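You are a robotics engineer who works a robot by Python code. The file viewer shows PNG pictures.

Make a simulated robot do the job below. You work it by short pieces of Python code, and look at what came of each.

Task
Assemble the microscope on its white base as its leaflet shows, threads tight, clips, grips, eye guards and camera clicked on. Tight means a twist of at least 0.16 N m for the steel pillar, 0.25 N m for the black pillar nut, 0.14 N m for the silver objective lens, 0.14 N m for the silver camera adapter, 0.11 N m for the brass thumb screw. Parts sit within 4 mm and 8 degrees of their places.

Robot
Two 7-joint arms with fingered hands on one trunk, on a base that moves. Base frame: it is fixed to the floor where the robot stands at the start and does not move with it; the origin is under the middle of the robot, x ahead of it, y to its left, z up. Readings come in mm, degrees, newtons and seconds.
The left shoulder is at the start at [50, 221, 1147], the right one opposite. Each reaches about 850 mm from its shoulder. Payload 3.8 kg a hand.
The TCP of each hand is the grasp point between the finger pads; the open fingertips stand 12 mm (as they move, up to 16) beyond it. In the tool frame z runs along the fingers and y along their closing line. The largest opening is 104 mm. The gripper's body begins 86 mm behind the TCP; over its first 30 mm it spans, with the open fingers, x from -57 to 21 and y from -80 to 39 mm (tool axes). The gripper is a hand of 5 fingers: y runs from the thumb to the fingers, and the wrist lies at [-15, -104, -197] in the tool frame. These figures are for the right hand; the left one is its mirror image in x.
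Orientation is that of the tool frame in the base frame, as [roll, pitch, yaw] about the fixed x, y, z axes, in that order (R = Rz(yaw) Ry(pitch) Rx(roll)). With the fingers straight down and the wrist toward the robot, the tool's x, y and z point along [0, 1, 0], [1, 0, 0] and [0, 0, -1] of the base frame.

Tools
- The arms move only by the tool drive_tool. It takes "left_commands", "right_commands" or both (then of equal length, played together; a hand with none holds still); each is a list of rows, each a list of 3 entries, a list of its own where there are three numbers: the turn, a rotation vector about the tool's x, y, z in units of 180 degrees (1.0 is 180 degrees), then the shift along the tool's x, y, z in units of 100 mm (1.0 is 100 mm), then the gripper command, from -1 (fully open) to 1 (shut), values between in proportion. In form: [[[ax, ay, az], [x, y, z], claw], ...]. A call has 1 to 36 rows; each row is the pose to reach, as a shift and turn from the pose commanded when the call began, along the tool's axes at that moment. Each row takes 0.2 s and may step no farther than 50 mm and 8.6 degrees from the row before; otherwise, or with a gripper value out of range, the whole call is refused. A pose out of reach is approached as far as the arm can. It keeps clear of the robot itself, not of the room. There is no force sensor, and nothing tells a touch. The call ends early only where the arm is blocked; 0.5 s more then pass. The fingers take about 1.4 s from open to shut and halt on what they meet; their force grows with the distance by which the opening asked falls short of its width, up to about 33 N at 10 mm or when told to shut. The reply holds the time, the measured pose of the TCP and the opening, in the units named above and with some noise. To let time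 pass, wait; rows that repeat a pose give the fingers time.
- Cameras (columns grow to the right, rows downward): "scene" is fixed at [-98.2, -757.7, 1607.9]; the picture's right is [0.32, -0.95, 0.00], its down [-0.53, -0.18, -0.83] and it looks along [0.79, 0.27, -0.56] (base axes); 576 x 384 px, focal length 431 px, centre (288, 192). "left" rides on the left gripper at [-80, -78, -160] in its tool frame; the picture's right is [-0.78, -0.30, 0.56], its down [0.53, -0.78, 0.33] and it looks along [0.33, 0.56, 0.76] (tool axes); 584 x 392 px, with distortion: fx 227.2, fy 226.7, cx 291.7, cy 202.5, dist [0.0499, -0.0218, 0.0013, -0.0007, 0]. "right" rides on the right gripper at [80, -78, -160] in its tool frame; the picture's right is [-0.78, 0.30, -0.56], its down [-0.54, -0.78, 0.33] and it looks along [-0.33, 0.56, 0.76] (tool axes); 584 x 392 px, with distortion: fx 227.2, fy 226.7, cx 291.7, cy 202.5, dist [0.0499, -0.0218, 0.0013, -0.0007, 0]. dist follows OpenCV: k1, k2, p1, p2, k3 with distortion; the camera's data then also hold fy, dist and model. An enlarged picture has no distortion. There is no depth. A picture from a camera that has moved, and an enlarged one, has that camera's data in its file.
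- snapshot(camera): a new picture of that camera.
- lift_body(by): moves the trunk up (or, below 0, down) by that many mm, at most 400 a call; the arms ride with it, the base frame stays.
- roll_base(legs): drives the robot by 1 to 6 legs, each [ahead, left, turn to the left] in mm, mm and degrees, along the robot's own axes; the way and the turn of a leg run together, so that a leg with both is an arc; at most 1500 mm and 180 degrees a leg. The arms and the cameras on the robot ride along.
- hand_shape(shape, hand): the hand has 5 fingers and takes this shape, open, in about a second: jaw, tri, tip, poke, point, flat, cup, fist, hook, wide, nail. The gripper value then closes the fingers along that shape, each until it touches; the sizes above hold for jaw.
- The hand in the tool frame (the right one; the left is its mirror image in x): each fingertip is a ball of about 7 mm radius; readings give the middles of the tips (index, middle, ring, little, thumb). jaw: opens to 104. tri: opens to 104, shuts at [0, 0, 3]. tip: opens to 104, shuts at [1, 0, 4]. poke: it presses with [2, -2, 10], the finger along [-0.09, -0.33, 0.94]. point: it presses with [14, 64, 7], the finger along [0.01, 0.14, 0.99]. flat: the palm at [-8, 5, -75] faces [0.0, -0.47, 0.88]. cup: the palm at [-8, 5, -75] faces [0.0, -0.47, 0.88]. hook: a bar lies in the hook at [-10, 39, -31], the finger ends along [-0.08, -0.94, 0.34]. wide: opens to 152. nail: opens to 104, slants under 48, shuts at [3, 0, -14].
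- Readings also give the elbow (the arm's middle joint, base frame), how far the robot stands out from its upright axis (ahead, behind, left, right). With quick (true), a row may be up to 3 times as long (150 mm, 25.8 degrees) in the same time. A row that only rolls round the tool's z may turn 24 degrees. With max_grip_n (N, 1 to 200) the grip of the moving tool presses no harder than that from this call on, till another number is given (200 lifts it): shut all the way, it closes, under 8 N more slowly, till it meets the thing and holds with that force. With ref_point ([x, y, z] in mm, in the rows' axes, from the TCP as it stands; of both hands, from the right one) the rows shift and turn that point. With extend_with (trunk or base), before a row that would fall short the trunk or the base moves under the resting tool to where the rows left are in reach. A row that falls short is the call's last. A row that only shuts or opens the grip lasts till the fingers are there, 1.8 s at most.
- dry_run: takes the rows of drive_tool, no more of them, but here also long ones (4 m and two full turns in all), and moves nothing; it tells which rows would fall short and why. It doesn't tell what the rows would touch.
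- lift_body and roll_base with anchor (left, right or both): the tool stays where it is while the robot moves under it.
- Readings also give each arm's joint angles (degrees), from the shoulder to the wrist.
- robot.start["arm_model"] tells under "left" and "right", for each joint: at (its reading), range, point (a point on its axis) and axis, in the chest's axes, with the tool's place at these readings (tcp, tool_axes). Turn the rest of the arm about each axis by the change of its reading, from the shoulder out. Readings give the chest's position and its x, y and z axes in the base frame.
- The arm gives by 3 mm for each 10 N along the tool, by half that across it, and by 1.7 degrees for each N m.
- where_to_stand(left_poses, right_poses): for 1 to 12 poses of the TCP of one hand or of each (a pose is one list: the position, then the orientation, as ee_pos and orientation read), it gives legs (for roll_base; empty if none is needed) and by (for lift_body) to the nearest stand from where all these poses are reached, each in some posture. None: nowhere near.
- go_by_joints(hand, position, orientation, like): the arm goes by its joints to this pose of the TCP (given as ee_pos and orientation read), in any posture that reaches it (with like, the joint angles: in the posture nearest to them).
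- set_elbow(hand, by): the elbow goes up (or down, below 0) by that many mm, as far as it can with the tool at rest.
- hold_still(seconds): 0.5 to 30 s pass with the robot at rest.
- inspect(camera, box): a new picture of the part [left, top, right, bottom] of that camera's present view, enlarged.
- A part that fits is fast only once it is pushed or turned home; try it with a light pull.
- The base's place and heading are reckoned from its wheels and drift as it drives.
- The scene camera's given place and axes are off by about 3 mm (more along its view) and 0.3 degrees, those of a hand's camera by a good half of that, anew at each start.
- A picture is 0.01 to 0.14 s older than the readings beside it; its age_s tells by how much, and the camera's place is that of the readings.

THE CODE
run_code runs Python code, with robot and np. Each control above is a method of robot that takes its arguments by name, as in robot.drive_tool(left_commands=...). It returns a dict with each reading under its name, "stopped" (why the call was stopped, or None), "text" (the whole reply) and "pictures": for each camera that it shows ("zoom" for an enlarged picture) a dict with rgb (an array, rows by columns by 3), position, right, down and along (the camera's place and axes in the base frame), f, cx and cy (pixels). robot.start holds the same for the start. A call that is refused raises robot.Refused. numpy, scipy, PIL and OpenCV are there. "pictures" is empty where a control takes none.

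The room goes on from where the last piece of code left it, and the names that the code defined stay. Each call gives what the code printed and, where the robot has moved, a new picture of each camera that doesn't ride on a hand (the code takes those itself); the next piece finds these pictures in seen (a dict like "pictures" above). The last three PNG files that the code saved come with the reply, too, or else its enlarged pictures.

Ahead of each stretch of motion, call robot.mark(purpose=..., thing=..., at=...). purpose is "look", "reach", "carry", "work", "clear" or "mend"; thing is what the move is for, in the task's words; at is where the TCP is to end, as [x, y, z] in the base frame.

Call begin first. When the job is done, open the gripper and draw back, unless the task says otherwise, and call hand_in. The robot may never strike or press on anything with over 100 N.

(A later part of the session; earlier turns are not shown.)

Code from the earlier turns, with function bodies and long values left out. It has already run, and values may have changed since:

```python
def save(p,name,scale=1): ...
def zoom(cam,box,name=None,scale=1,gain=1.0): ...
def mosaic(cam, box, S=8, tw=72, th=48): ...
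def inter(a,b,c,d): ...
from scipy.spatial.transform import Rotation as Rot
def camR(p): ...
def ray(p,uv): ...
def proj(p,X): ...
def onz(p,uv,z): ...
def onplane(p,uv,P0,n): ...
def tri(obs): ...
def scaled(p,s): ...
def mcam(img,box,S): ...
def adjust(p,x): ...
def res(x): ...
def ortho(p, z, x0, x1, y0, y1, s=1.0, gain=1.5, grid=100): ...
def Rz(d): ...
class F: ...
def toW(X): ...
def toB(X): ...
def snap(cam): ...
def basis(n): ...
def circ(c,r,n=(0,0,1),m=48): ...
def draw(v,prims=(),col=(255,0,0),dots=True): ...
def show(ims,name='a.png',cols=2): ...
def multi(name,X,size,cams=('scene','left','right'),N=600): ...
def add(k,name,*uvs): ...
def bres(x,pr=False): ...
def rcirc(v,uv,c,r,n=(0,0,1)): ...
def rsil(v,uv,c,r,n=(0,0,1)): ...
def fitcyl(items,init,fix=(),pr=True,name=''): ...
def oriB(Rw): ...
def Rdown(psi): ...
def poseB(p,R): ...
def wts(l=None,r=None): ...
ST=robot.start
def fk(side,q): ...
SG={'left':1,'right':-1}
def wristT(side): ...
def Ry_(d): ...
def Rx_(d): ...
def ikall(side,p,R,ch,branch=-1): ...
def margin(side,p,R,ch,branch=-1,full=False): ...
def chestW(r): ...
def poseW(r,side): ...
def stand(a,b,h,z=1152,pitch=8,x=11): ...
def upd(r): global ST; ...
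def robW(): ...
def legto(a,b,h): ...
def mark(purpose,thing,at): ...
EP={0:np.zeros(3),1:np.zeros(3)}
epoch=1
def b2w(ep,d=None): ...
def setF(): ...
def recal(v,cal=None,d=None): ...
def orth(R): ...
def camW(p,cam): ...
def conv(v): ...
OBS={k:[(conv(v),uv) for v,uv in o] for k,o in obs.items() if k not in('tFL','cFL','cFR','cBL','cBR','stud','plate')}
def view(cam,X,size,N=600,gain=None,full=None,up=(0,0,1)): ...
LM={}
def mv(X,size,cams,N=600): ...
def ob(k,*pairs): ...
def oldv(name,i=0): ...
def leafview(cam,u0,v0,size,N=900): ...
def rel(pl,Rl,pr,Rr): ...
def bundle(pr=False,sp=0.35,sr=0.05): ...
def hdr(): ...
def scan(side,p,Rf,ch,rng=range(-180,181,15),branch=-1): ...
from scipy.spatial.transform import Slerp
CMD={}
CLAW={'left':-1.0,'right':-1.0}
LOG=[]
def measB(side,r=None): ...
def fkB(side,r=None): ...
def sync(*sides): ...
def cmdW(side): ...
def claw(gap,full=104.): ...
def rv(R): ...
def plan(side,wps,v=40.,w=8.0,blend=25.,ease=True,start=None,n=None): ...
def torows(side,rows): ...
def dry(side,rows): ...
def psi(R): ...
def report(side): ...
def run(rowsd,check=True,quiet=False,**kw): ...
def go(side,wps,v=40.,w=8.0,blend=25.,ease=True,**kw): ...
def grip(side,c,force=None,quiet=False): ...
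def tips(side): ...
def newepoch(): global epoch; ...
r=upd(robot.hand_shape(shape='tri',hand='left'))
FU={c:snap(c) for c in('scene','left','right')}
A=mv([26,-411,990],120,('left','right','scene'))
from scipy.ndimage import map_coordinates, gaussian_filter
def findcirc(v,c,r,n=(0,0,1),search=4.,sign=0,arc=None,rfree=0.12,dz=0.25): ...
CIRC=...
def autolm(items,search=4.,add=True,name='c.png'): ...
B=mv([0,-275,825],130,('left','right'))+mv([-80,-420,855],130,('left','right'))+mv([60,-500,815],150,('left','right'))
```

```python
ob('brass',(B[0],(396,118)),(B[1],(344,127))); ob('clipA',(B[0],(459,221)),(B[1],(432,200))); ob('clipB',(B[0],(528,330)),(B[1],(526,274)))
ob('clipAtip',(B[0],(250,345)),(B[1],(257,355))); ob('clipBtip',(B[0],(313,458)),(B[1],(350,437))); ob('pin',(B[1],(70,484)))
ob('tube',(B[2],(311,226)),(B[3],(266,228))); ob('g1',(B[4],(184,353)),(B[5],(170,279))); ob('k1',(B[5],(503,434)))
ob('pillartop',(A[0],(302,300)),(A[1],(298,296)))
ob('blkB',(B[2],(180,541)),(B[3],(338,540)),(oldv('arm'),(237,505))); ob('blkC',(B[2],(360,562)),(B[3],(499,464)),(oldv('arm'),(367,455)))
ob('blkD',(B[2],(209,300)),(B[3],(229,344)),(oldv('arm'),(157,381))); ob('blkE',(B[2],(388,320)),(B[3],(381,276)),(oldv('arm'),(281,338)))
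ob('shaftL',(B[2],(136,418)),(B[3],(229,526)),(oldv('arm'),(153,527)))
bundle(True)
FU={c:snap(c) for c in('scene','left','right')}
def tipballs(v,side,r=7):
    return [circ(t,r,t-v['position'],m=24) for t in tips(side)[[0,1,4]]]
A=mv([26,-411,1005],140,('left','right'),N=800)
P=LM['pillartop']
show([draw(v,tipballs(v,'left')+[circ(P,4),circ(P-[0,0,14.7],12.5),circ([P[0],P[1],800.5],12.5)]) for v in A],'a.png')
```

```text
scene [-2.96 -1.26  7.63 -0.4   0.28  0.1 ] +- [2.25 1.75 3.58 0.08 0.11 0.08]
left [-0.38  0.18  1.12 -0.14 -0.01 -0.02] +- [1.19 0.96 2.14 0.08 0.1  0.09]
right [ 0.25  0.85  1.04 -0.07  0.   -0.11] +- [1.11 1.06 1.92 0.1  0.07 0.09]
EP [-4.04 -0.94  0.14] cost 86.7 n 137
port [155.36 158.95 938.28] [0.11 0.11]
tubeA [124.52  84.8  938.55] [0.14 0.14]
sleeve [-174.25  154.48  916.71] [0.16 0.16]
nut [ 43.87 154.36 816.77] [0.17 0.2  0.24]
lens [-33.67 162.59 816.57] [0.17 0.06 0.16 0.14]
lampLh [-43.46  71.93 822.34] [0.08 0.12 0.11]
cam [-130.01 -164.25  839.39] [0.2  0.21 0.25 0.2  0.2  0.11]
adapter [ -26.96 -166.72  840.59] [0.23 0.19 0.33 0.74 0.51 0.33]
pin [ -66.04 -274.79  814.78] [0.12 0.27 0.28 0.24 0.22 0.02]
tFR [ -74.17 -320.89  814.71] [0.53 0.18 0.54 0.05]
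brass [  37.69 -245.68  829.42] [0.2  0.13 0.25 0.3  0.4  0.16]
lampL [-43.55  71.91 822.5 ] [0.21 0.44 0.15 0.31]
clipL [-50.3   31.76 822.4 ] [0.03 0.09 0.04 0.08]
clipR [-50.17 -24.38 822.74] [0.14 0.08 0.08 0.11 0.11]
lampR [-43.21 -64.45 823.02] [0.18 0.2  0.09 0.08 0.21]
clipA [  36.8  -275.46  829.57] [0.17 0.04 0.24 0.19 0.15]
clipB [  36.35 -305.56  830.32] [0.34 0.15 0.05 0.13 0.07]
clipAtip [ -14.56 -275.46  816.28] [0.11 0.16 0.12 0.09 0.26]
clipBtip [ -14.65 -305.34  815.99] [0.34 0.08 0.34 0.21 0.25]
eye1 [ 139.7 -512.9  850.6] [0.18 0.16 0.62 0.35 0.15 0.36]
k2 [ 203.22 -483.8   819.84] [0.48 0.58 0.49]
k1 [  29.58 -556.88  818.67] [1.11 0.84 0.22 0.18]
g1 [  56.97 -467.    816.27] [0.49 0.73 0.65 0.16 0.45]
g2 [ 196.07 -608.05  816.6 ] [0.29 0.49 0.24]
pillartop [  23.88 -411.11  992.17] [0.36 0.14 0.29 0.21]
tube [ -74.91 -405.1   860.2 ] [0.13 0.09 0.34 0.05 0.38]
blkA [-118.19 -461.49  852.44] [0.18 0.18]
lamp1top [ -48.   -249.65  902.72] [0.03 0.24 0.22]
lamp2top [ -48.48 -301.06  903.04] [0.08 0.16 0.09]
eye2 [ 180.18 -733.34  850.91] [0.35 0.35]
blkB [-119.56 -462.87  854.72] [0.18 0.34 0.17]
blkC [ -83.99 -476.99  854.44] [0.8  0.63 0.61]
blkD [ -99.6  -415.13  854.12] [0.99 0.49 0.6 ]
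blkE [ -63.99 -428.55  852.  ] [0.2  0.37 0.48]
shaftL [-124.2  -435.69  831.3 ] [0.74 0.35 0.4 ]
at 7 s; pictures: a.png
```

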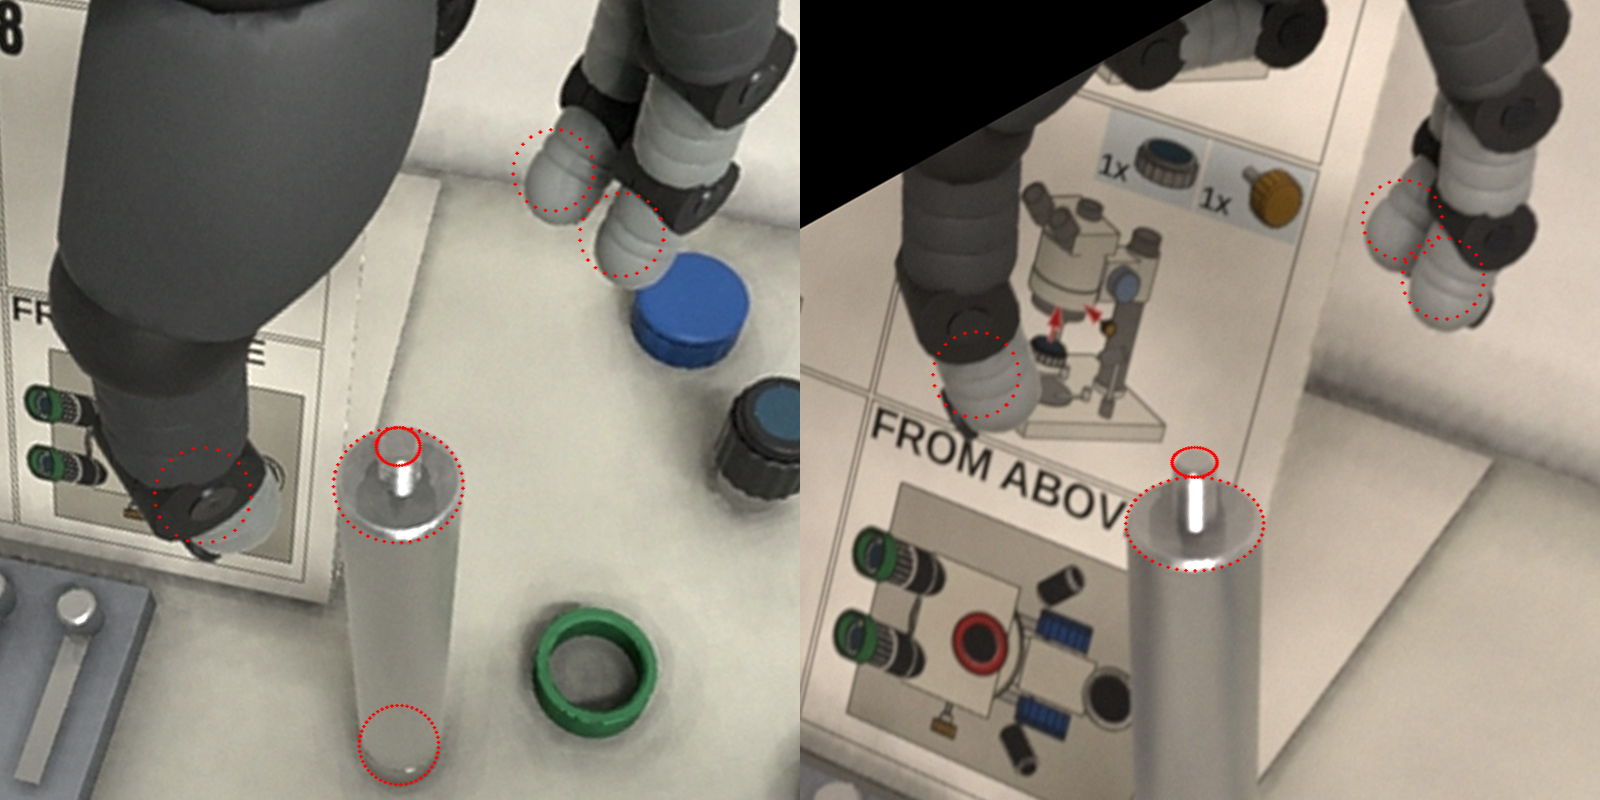

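```python
MNT={'left':np.array([-80,-78,-160.]),'right':np.array([80,-78,-160.])}
RM={'left':orth(np.array([[-776,-296,556.5],[534.5,-777.5,331.5],[334.5,555,761.5]])/1000),'right':orth(np.array([[-777,296.5,-555.5],[-534.5,-777.5,332.5],[-333.5,555,761.5]])/1000)}
def best(side,full=None):
    """best estimate of the TCP pose (W) from the reading and the hand camera's place"""
    f=full or snap(side); p,R=measB(side); R2=f['Rc'].T@RM[side]; Rm=orth(R+R2); p2=f['pc']-Rm@MNT[side]
    return toW((p+p2)/2),Rz(F.TH).T@Rm
def trim(side,g=0.8):
    p,R=best(side); pc,Rc=cmdW(side); dp=g*(p-pc); dR=Rot.from_rotvec(g*np.radians(rv(R@Rc.T))).as_matrix()
    CMD[side]=(toB(pc+dp),Rz(F.TH)@dR@Rc); return dp
print(trim('left'))
ZT=800.3
P=LM['pillartop']
go('left',[([P[0],P[1],963],Rdown(-35),claw(42))],v=25)
FU={c:snap(c) for c in('left','right')}
A=mv([P[0],P[1],965],90,('left','right'),N=600)
show([draw(v,tipballs(v,'left')+[circ(P,4),circ(P-[0,0,14.7],12.5)]) for v in A],'a.png'); print(tips('left'))
```

```text
[-0.93 -1.68  0.16]
NOTE ["left joints allow a turn about the tool's z of: [60.0, -70.0]"]
left t=8.9 at [  23.35 -408.71  963.7 ] psi -34.9 err [-0.53  2.4   0.7 ] fkerr [0.13 1.1  1.08] rot [ 0.08 -0.06  0.14] gap 43.0 q [81.8, 1.2, -65.3, 73.0, 51.5, -73.2, 23.6]
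[[  40.74 -431.17  960.39]
 [  51.57 -417.02  960.62]
 [  31.53 -384.55 1019.24]
 [  37.57 -374.14 1025.76]
 [  -1.08 -390.95  960.3 ]]
at 9 s; pictures: scene, a.png
```

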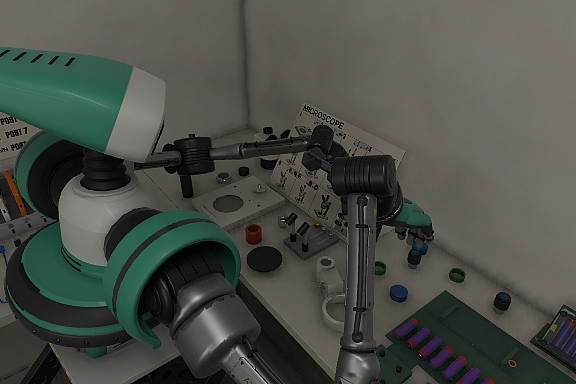

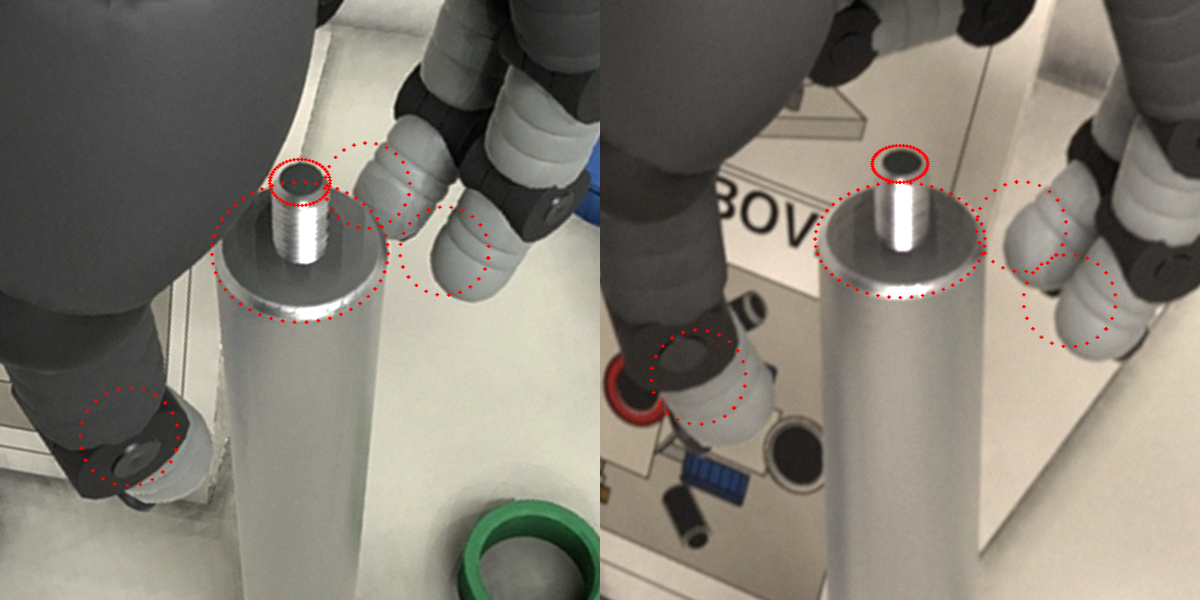

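```python
def toolfromcam(v,side=None):
    side=side or v['cam']; R=v['Rc'].T@RM[side]; p=v['pc']-R@MNT[side]; T,t=b2w(v['ep']); return T@p+t,T@R
def tips(side,pose=None):
    p,R=pose or best(side); return np.array(ST[side+'_fingertips'])@R.T+p
pt,Rt=toolfromcam(FU['left']); print('tool by cam',pt,'best',best('left')[0],'fk',toW(fkB('left')[0]),'cmd',cmdW('left')[0])
X,e=tri([(A[0],(302,179)),(A[1],(302,162))]); print(X,e,'in tool',Rt.T@(X-pt))
for n,a,b in [('index',(462,268),(492,322)),('middle',(387,205),(438,250)),('thumb',(168,452),(127,400))]:
    X,e=tri([(A[0],a),(A[1],b)]); print(n,Rt.T@(X-pt),e)
print(ST['left_fingertips'])
for l in LOG: print(l[1],l[3][0]-l[2][0],l[4][0]-l[2][0])
```

```text
tool by cam [  24.17 -411.24  962.55] best [  23.82 -409.93  963.17] fk [  24.01 -410.01  964.08] cmd [  23.88 -411.11  963.  ]
[  24.18 -411.3   992.43] [0.05 0.05] in tool [ -0.01  -0.   -29.88]
index [-9.16 27.53  6.06] [0.43 0.43]
middle [ 7.15 26.74  4.16] [0.12 0.12]
thumb [ -3.23 -29.86   3.16] [0.16 0.16]
[[-8.5, 27.1, 3.3], [9.3, 27.9, 3.1], [24.6, -7.1, -55.5], [36.6, -8.1, -62.0], [0.6, -30.2, 3.4]]
7.4 [-1.46 -0.72  0.5 ] [-1.61  0.26  0.04]
8.9 [0.89 2.29 0.7 ] [0.72 0.85 1.08]
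at 9 s; pictures: none, as the robot has not moved
```

```python
mark('reach','steel pillar',[P[0],P[1],963])
grip('left',1,7); print(ST['left_fingertips'])
grip('left',1,30); print(ST['left_fingertips'])
# base model from the four holes
def baseframe():
    L,R_,l,r=[LM[k] for k in('lampL','lampR','clipL','clipR')]
    d=(L-R_)*2+(l-r); yaw=np.degrees(np.arctan2(d[1],d[0]))-90
    return (L+R_+l+r)/4,yaw
BC,BY=baseframe(); print(BC,BY)
FU['scene']=snap('scene'); v=view('scene',BC+[53,0,15],70,full=FU['scene'])
show([draw(v,[circ(BC+[53,0,9],22),circ(BC+[53,0,23.5],4)])],'a.png')
```

```text
NOTE ["left joints allow a turn about the tool's z of: [60.0, -70.0]"]
left t=10.2 at [  23.38 -408.93  963.7 ] psi -34.9 err [-0.5   2.18  0.7 ] fkerr [0.57 1.46 0.69] rot [ 0.08 -0.06  0.14] gap 18.5 q [81.8, 1.2, -65.3, 72.9, 51.5, -73.2, 23.6]
[[-8.3, 14.2, 3.8], [8.8, 15.6, 3.7], [24.9, -6.2, -55.7], [36.5, -7.6, -61.7], [0.2, -18.7, 3.2]]
NOTE ["left joints allow a turn about the tool's z of: [60.0, -70.0]"]
left t=10.9 at [  23.33 -408.85  963.2 ] psi -34.9 err [-0.55  2.26  0.2 ] fkerr [ 0.18  1.61 -0.1 ] rot [ 0.08 -0.06  0.14] gap 16.2 q [81.7, 1.2, -65.3, 72.9, 51.5, -73.2, 23.6]
[[-9.1, 13.2, 3.5], [8.8, 15.6, 3.7], [25.0, -7.7, -62.5], [35.8, -7.2, -68.4], [-0.6, -15.8, 3.3]]
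[-46.81   3.71 822.66] 0.1428655196227453
at 11 s; pictures: scene, a.png
```

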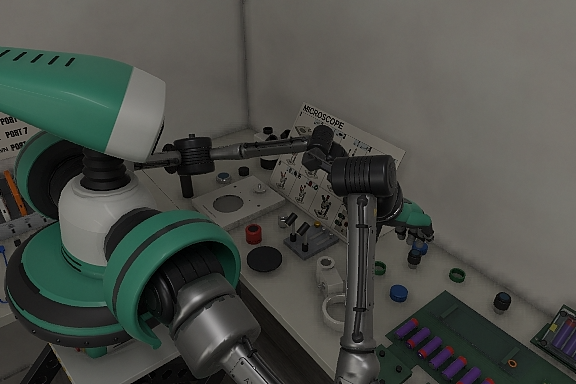

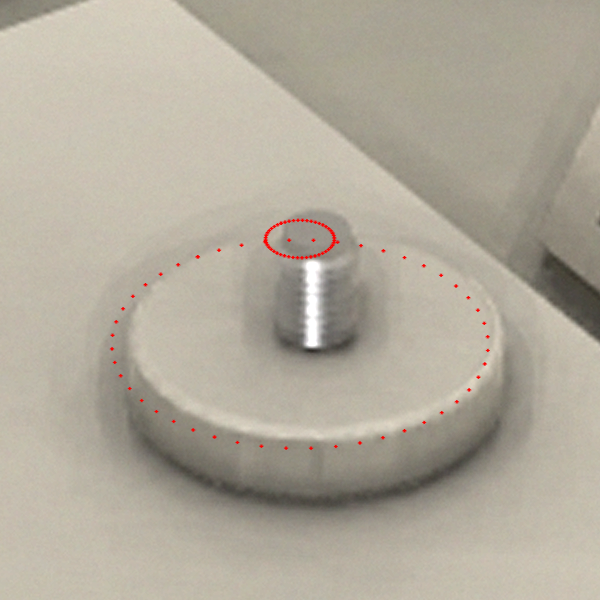

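```python
def best(side,full=None):
    f=full or snap(side); p,R=measB(side); R2=f['Rc'].T@RM[side]; Rm=orth(R+R2); p2=f['pc']-Rm@MNT[side]
    return toW(.25*p+.75*p2),Rz(F.TH).T@Rm
def report(side):
    p,R=poseW(ST,side); pc,Rc=cmdW(side); pk,Rk=toolfromcam(snap(side)); pf=toW(fkB(side)[0])
    al=[l.split(':')[1] for l in ST['text'].split('\n') if l.startswith(side+' joints allow')]
    print(f"{side} t={ST['t']} cmd {pc} psi {psi(Rc):.1f} | read {p-pc} cam {pk-pc} fk {pf-pc} rot {rv(orth(R+Rk)@Rc.T)} gap {ST[side+'_finger_gap']} q {ST[side+'_joint angles']} {al}")
import builtins
_run=run
def run(rowsd,check=True,quiet=False,**kw):
    if check:
        for s,rows in rowsd.items():
            t=dry(s,rows)
            if not t.startswith('every row is in reach'): raise RuntimeError(s+': '+t)
    n=max(len(r) for r in rowsd.values()); rowsd={s:r+[r[-1]]*(n-len(r)) for s,r in rowsd.items()}
    i=0
    while i<n:
        m=min(36,n-i)
        for s,rows in rowsd.items():
            R0=cmdW(s)[1]
            for j in range(m):
                if np.linalg.norm(rv(R0.T@rows[i+j][1]))>176: m=j; break
        r=upd(robot.drive_tool(**{s+'_commands':torows(s,rows[i:i+m]) for s,rows in rowsd.items()},**kw))
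        for s,rows in rowsd.items():
            p,R,c=rows[i+m-1]; CMD[s]=(toB(p),Rz(F.TH)@R); CLAW[s]=c
        extra=[l for l in r['text'].split('\n') if l.split(':')[0] not in robot.start and 'joints allow' not in l]
        if extra: print('NOTE',extra)
        if r.get('stopped'):
            for s in rowsd: report(s)
            for s in rowsd: p,R=best(s); CMD[s]=(toB(p),Rz(F.TH)@R)
            raise RuntimeError('stopped: '+str(r['stopped']))
        i+=m
    if not quiet:
        for s in rowsd: report(s)
    return r
PA=BC+[55,0,0]; PA[2]=0
mark('carry','steel pillar',PA+[0,0,995])
go('left',[([P[0],P[1],1035],Rdown(-35)),(PA+[0,0,1035],Rdown(60)),(PA+[0,0,1016],Rdown(60))],v=[22,35,12],blend=30)
FU={c:snap(c) for c in('scene','left')}
A=mv(PA+[0,0,845],70,('left','scene'))+mv(PA+[0,0,1020],90,('left','scene'))
show(A,'a.png'); save(FU['left'],'b.png',1.5)
```

```text
left t=15.2 cmd [   8.19    3.71 1016.  ] psi 60.0 | read [-0.93  2.79 -0.8 ] cam [ 0.52  3.29 -2.78] fk [ 0.85  3.23 -0.62] rot [-0.25 -0.09  0.24] gap 0.3 q [82.2, 40.0, -58.0, 92.0, 37.9, -113.4, 85.0] [' [170.0, -80.0]']
at 18 s; pictures: scene, a.png, b.png
```

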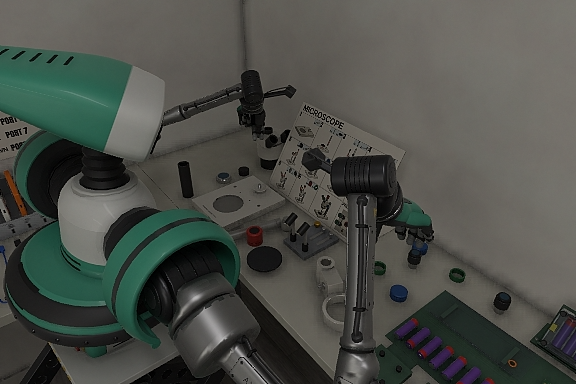

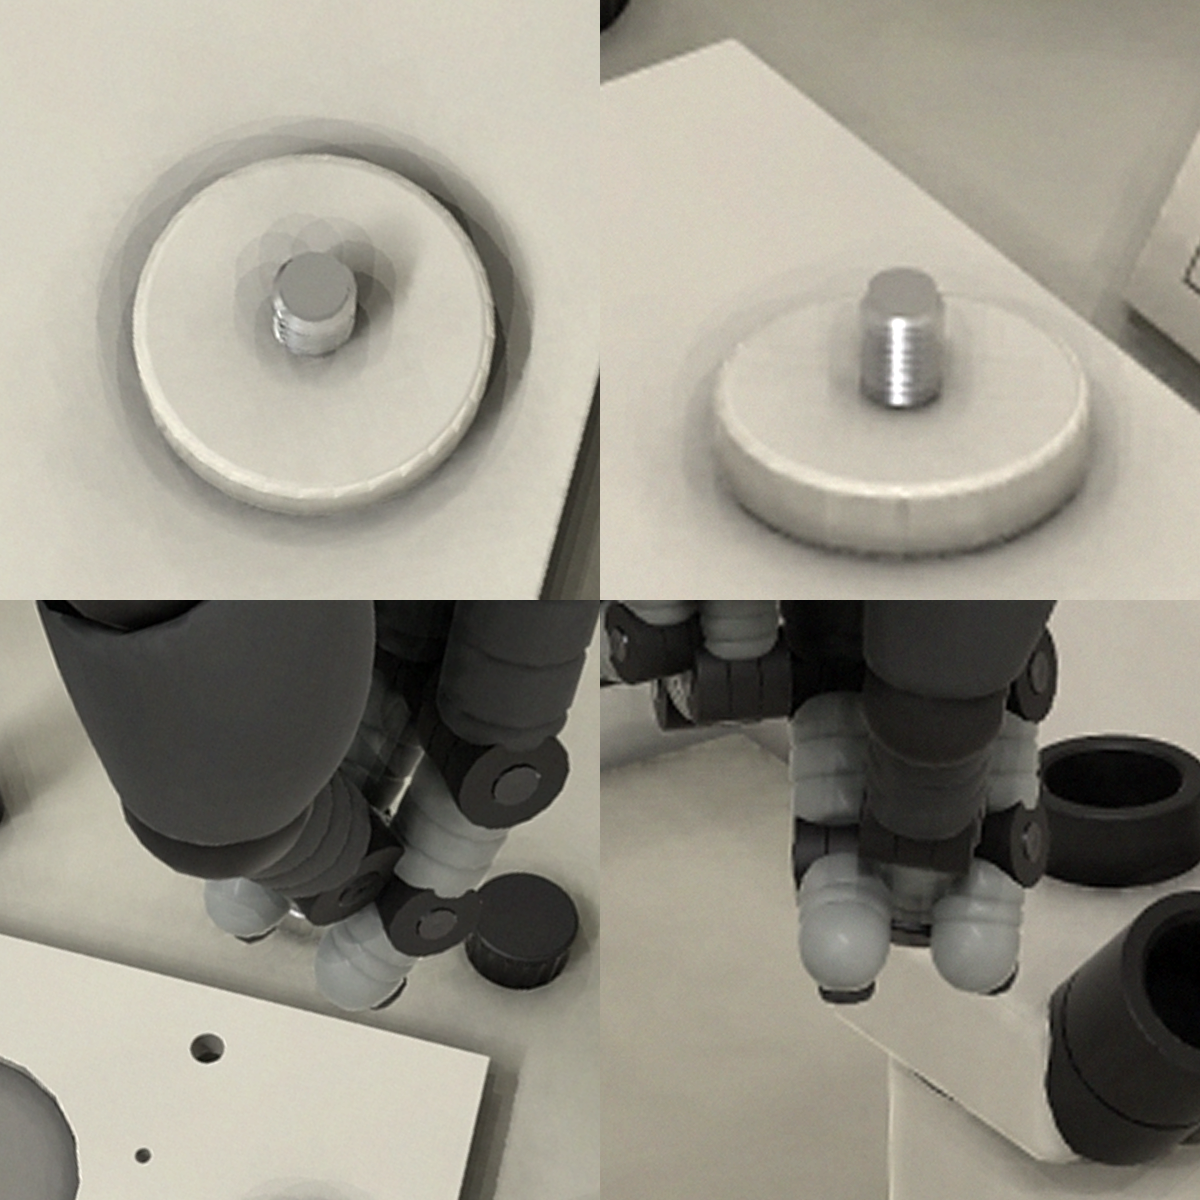

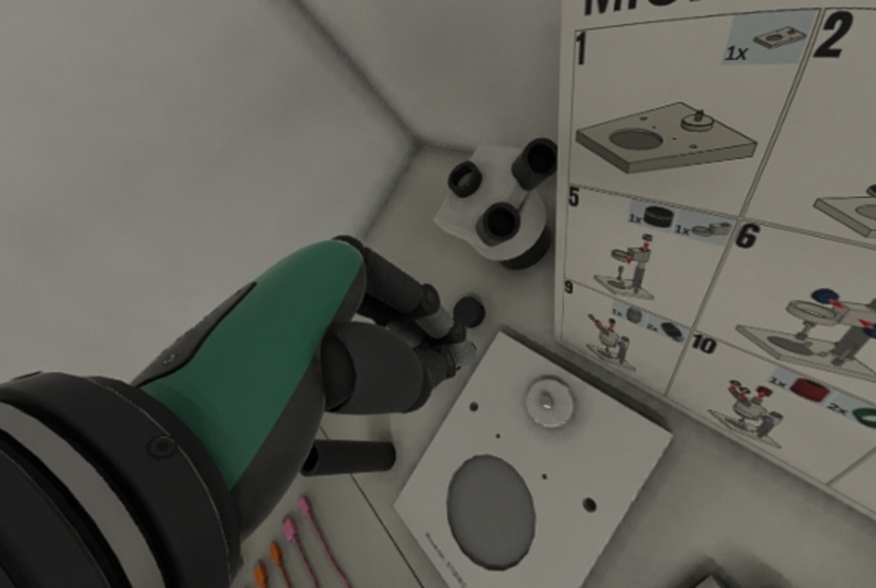

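```python
FU={c:snap(c) for c in('scene','left','right')}
A=mv([-70,-150,820],260,('scene','left','right'),N=800)
show(A+[FU['right']],'a.png')
print(ST['left_fingertips'])
```

```text
[[-9.0, 3.7, 2.7], [8.4, 1.0, 3.2], [25.4, -6.3, -60.1], [36.0, -7.1, -65.9], [-0.9, 1.0, 0.4]]
at 18 s; pictures: a.png
```

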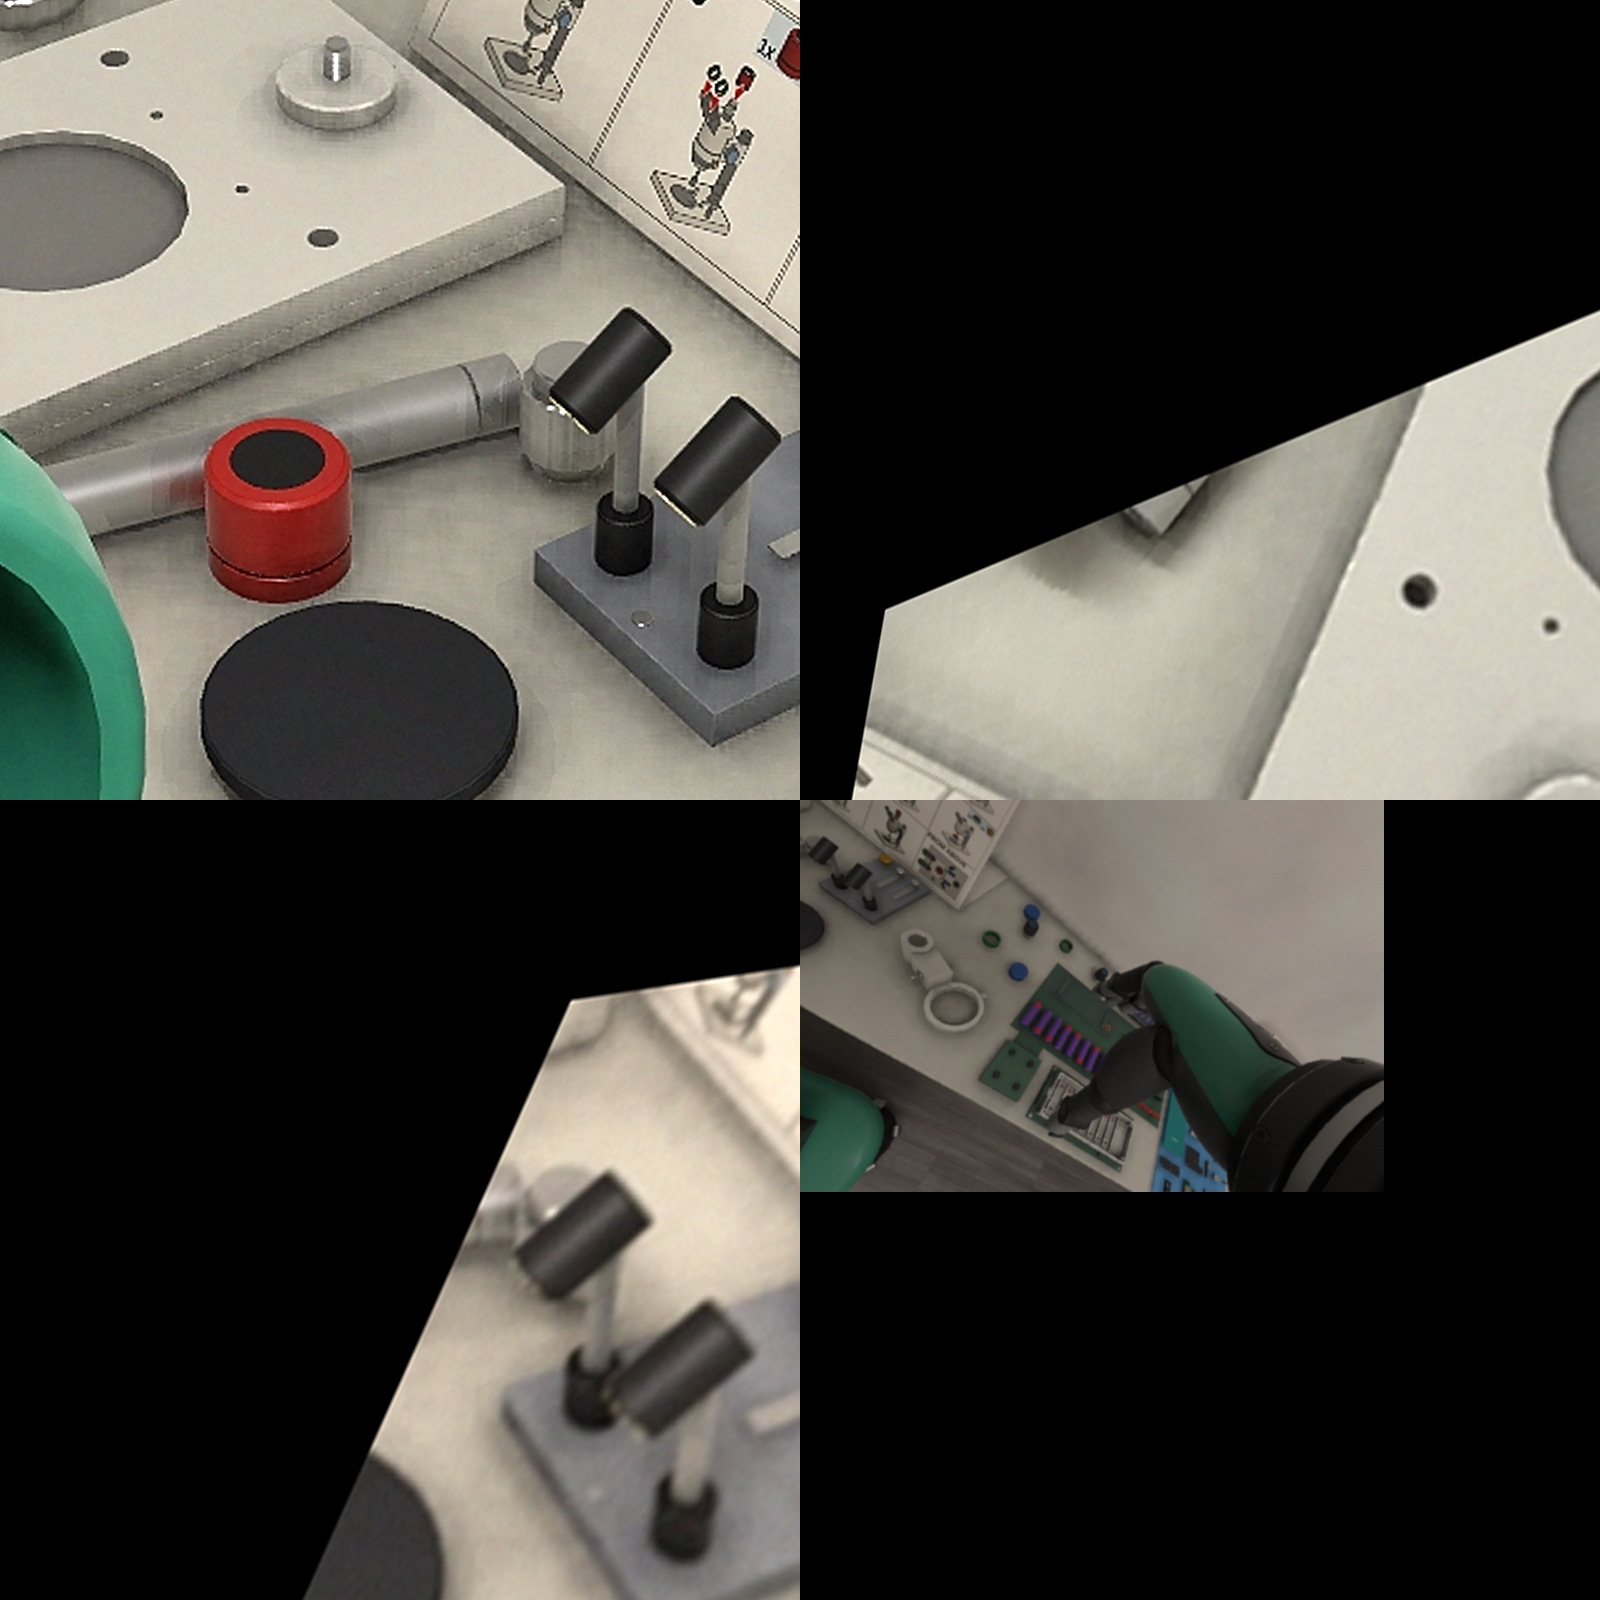

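```python
for k in('cam','adapter','pillartop'): OBS['old_'+k]=OBS.pop(k)
s=A[0]
pa=[onz(s,uv,812.6) for uv in[(500,392),(380,417),(100,487)]]; print(pa)
v=view('scene',[-130,-170,840],60,N=400,full=FU['scene']); C,rr,e=findcirc(v,[-130,-170,839.4],15,search=9); print('cam',C,rr,e)
v2=view('scene',[-27,-167,830],70,N=400,full=FU['scene'])
v3=view('scene',[-60,-140,812],100,N=800,full=FU['scene']); v4=view('scene',[-160,-120,812],100,N=800,full=FU['scene'])
show([v3,v4,draw(v,[circ(C,rr)]),draw(v2,[circ([-27,-166.7,840.6],12)])],'a.png')
autolm([('left','lampL'),('left','lampR'),('left','clipL'),('left','clipR'),('scene','lampL'),('scene','lampR')],search=4,add=False)
```

```text
[array([ -35.19, -157.44,  812.6 ]), array([ -75.14, -145.96,  812.6 ]), array([-168.91, -124.9 ,  812.6 ])]
cam [-132.1  -173.05  839.4 ] 14.94648988978849 0.02712285384592098
left lampL d [0.61 0.83 0.  ] r 5.32 e 0.04
left lampR d [1.07 1.57 0.  ] r 5.36 e 0.04
left clipL d [0.54 1.12 0.  ] r 2.38 e 0.02
left clipR d [0.77 1.32 0.  ] r 2.42 e 0.03
scene lampL d [-0.19 -0.51  0.  ] r 5.29 e 0.04
scene lampR d [-0.06 -0.32  0.  ] r 5.34 e 0.04
at 18 s; pictures: a.png, c.png
```

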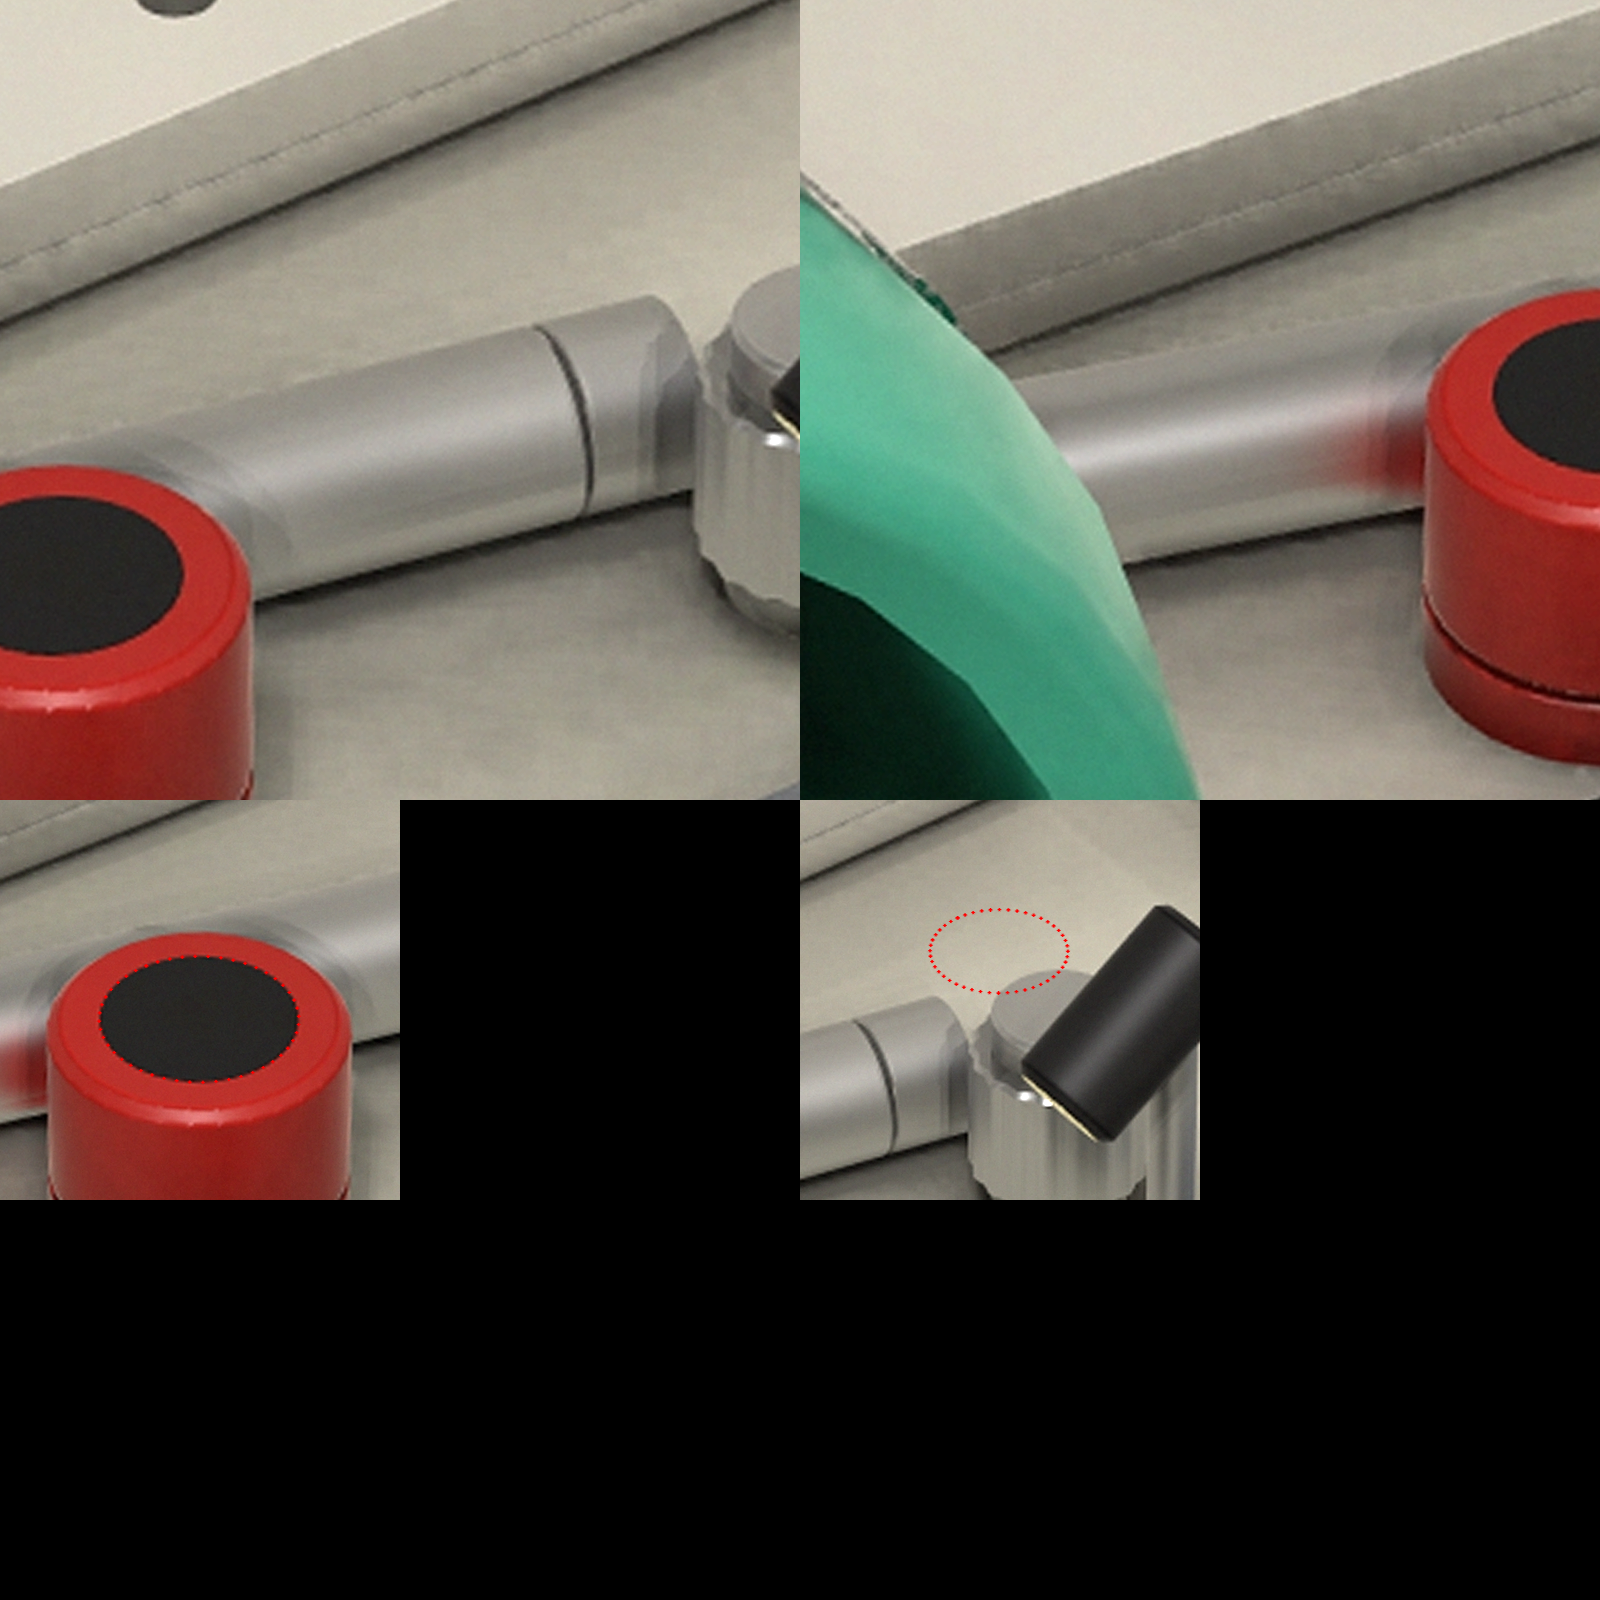

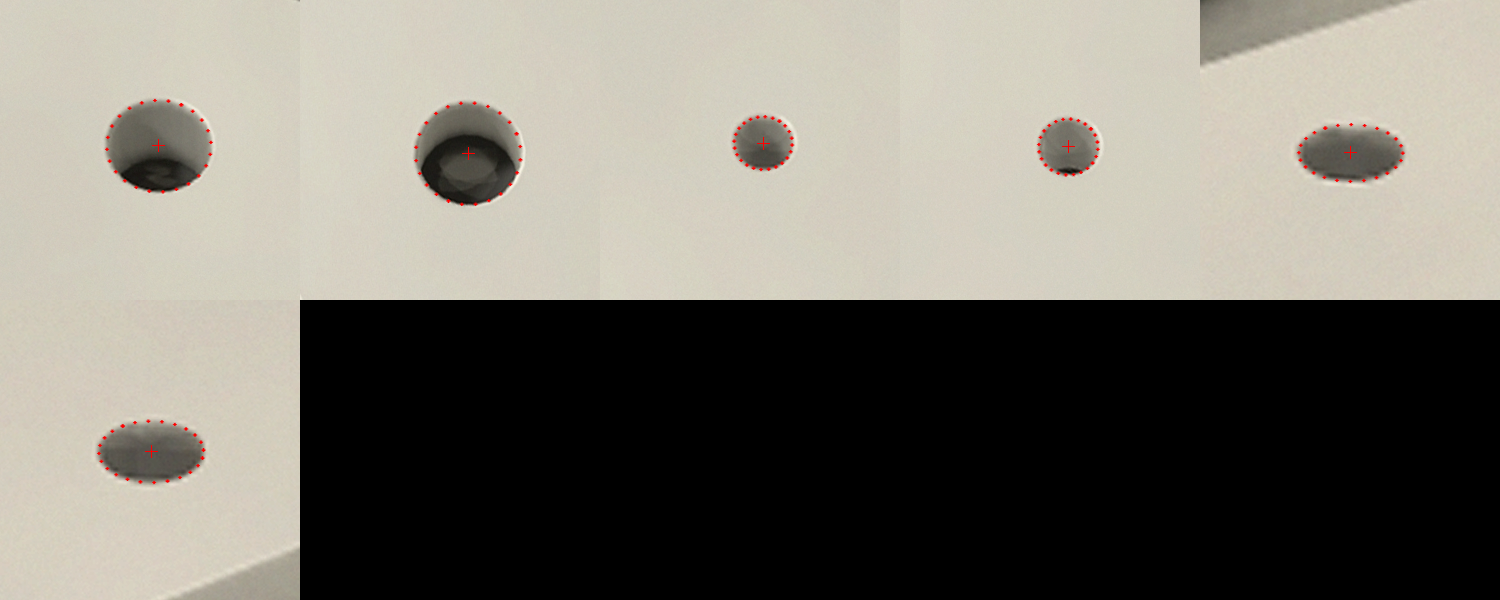

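```python
for k in('lampL','lampR','clipL','clipR'): pass
autolm([('left','lampL'),('left','lampR'),('left','clipL'),('left','clipR'),('left','lens')],search=4)
LM['cam']=C.copy(); ob('cam',(v,tuple(proj(v,C))))
def trim(side,g=0.7):
    p,R=poseW(ST,side); pk,Rk=toolfromcam(snap(side)); pf=toW(fkB(side)[0]); pm=(p+pk+pf)/3; Rm=orth(R+Rk)
    pc,Rc=cmdW(side); dp=g*(pm-pc); dR=Rot.from_rotvec(g*np.radians(rv(Rm@Rc.T))).as_matrix()
    CMD[side]=(toB(pc+dp),Rz(F.TH)@dR@Rc); return dp
print(trim('left'))
mark('mend','red camera',[C[0],C[1],832])
go('left',[([C[0],C[1],900],Rdown(-15),claw(70)),([C[0],C[1],868],Rdown(-15),claw(70))],v=[35,20])
FU={c:snap(c) for c in('scene','left')}
autolm([('left','cam'),('scene','cam')],search=4)
A=mv([-120,-137,815],240,('left','scene'),N=900); show(A,'a.png')
```

```text
left lampL d [0.62 0.83 0.  ] r 5.32 e 0.04
left lampR d [1.07 1.57 0.  ] r 5.36 e 0.04
left clipL d [0.55 1.12 0.  ] r 2.38 e 0.02
left clipR d [0.76 1.32 0.  ] r 2.42 e 0.03
left lens d [ 2.07 -0.45  0.  ] r 17.42 e 0.23
[ 0.1   2.16 -0.94]
left t=20.8 cmd [-132.1  -173.05  868.  ] psi -15.0 | read [-0.48  0.15 -0.3 ] cam [-0.67 -0.33  0.14] fk [-0.08  0.71  0.21] rot [ 0.09 -0.03 -0.1 ] gap 67.0 q [60.6, 56.2, -67.5, 131.7, 39.9, -72.3, 52.5] [' [220.0, -110.0]']
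left cam d [-0.25  0.01  0.  ] r 14.96 e 0.02
scene cam d [ 0.02 -0.03  0.  ] r 14.96 e 0.03
at 21 s; pictures: scene, c.png, a.png
```

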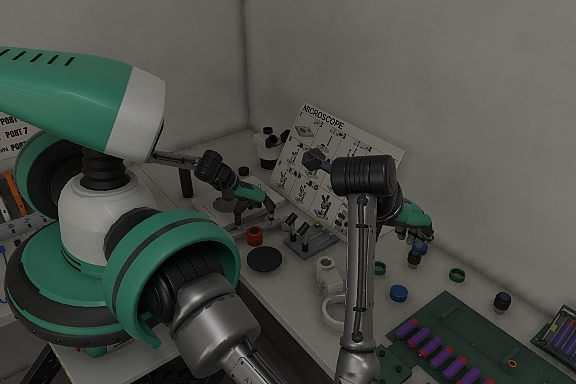

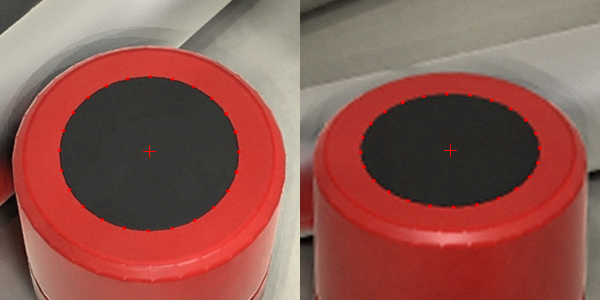

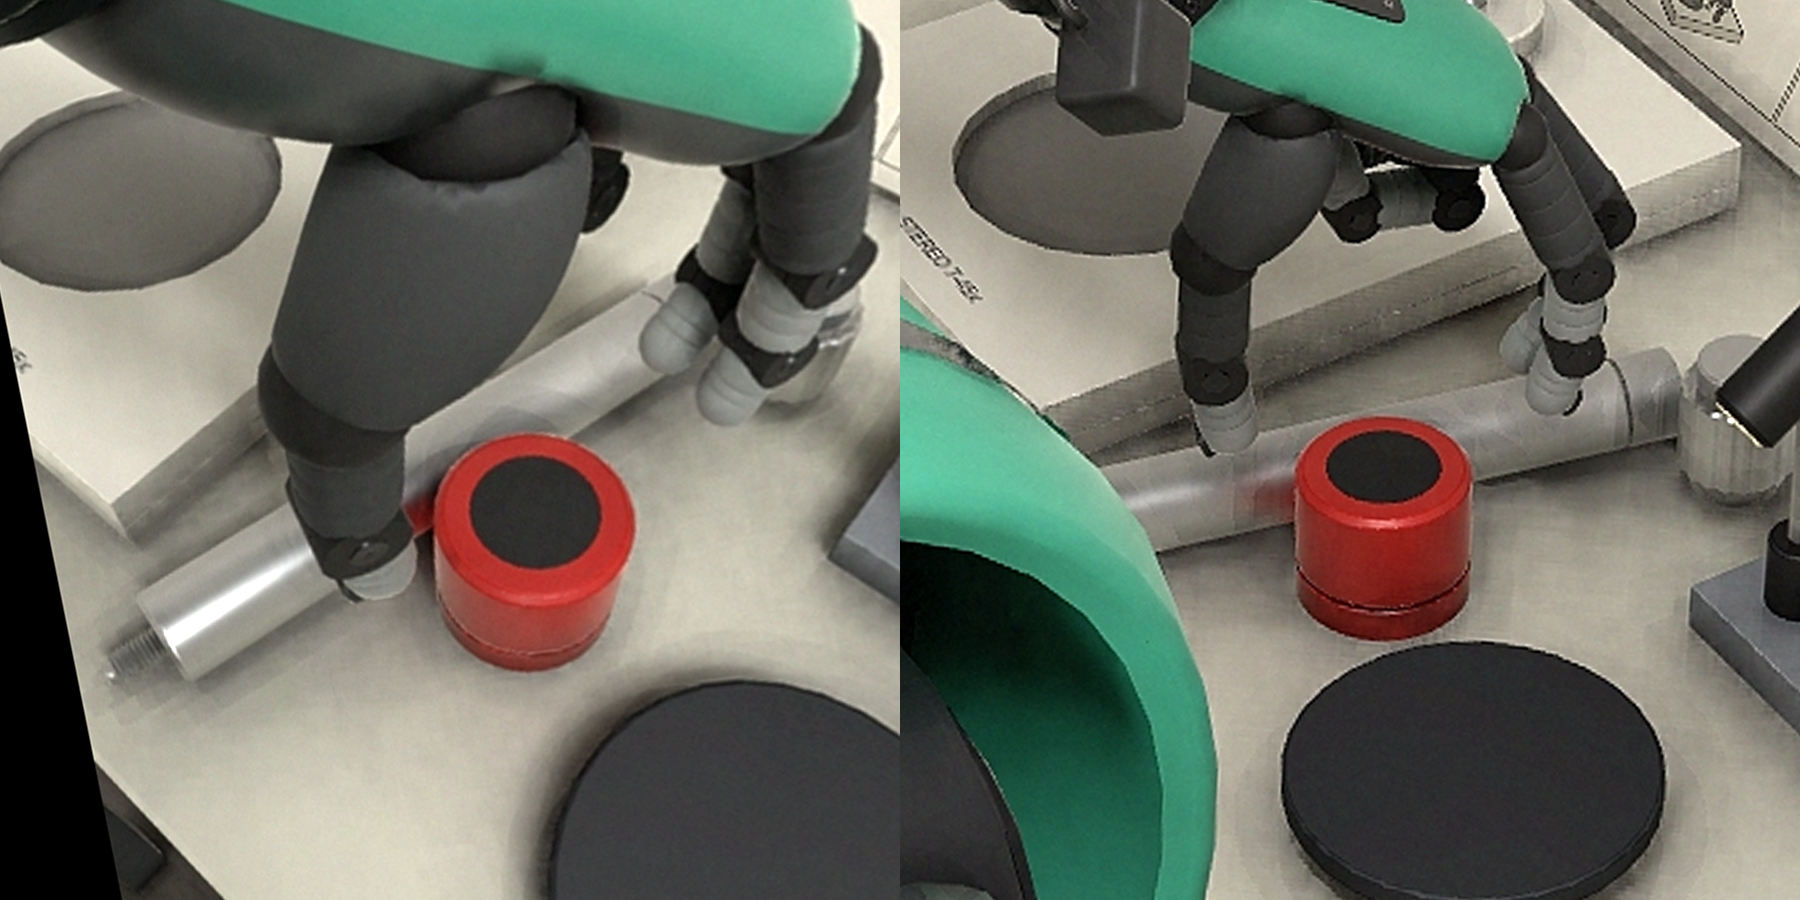

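```python
OBS['lens'].pop()
def ft(side): return np.array(ST[side+'_fingertips'])[[0,1,2,4]].ravel()
def hold(t,side=None):
    r=upd(robot.hold_still(seconds=t))
    if side: print('t',r['t'],'gap',r[side+'_finger_gap'],ft(side))
go('left',[([C[0],C[1],829],Rdown(-15),claw(58))],v=18)
grip('left',1,10); print(ft('left'))
FU={c:snap(c) for c in('scene','left')}; autolm([('left','cam'),('scene','cam')],search=4,add=False)
go('left',[([C[0],C[1],835],Rdown(-15))],v=6); print(ft('left'))
hold(1,'left')
FU={c:snap(c) for c in('scene','left')}
A=mv([C[0],C[1],830],100,('left','scene'),N=700); show([draw(v,[circ(C+[0,0,6],15)]) for v in A],'a.png')
```

```text
left t=22.0 cmd [-132.1  -173.05  829.  ] psi -15.0 | read [-1.73  0.4   1.2 ] cam [-1.85 -0.7   0.47] fk [-0.73  0.06  1.66] rot [ 0.05 -0.08 -0.05] gap 56.7 q [56.4, 55.6, -69.9, 129.3, 33.9, -68.3, 53.3] [' [220.0, -110.0]']
left t=23.7 cmd [-132.1  -173.05  829.  ] psi -15.0 | read [-1.01 -0.68  0.3 ] cam [-0.66 -1.21  0.28] fk [-0.99  0.62 -0.  ] rot [ 0.13 -0.01  0.04] gap 39.6 q [56.3, 55.6, -70.0, 129.2, 33.8, -68.3, 53.3] [' [220.0, -110.0]']
[ -9.1  25.3   4.6   9.3  26.6   4.7  24.4  -7.2 -60.7  -1.  -27.8   2.9]
left cam d [ 0.16 -0.24  0.  ] r 14.95 e 0.03
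scene cam d [-0.44  0.18  0.  ] r 14.92 e 0.04
left t=24.6 cmd [-132.1  -173.05  835.  ] psi -15.0 | read [0.07 0.4  0.2 ] cam [-0.17  0.25  2.16] fk [0.2  0.61 1.24] rot [ 0.2  -0.07 -0.04] gap 39.6 q [58.2, 56.0, -70.7, 129.6, 35.1, -68.4, 53.6] [' [220.0, -110.0]']
[ -9.1  25.3   4.6   8.3  27.    4.7  24.8  -5.1 -65.3  -1.  -27.8   2.9]
t 25.6 gap 39.6 [ -9.1  25.3   4.6   8.3  27.    4.7  25.6  -4.1 -64.7  -1.  -27.8   2.9]
at 26 s; pictures: scene, c.png, a.png
```

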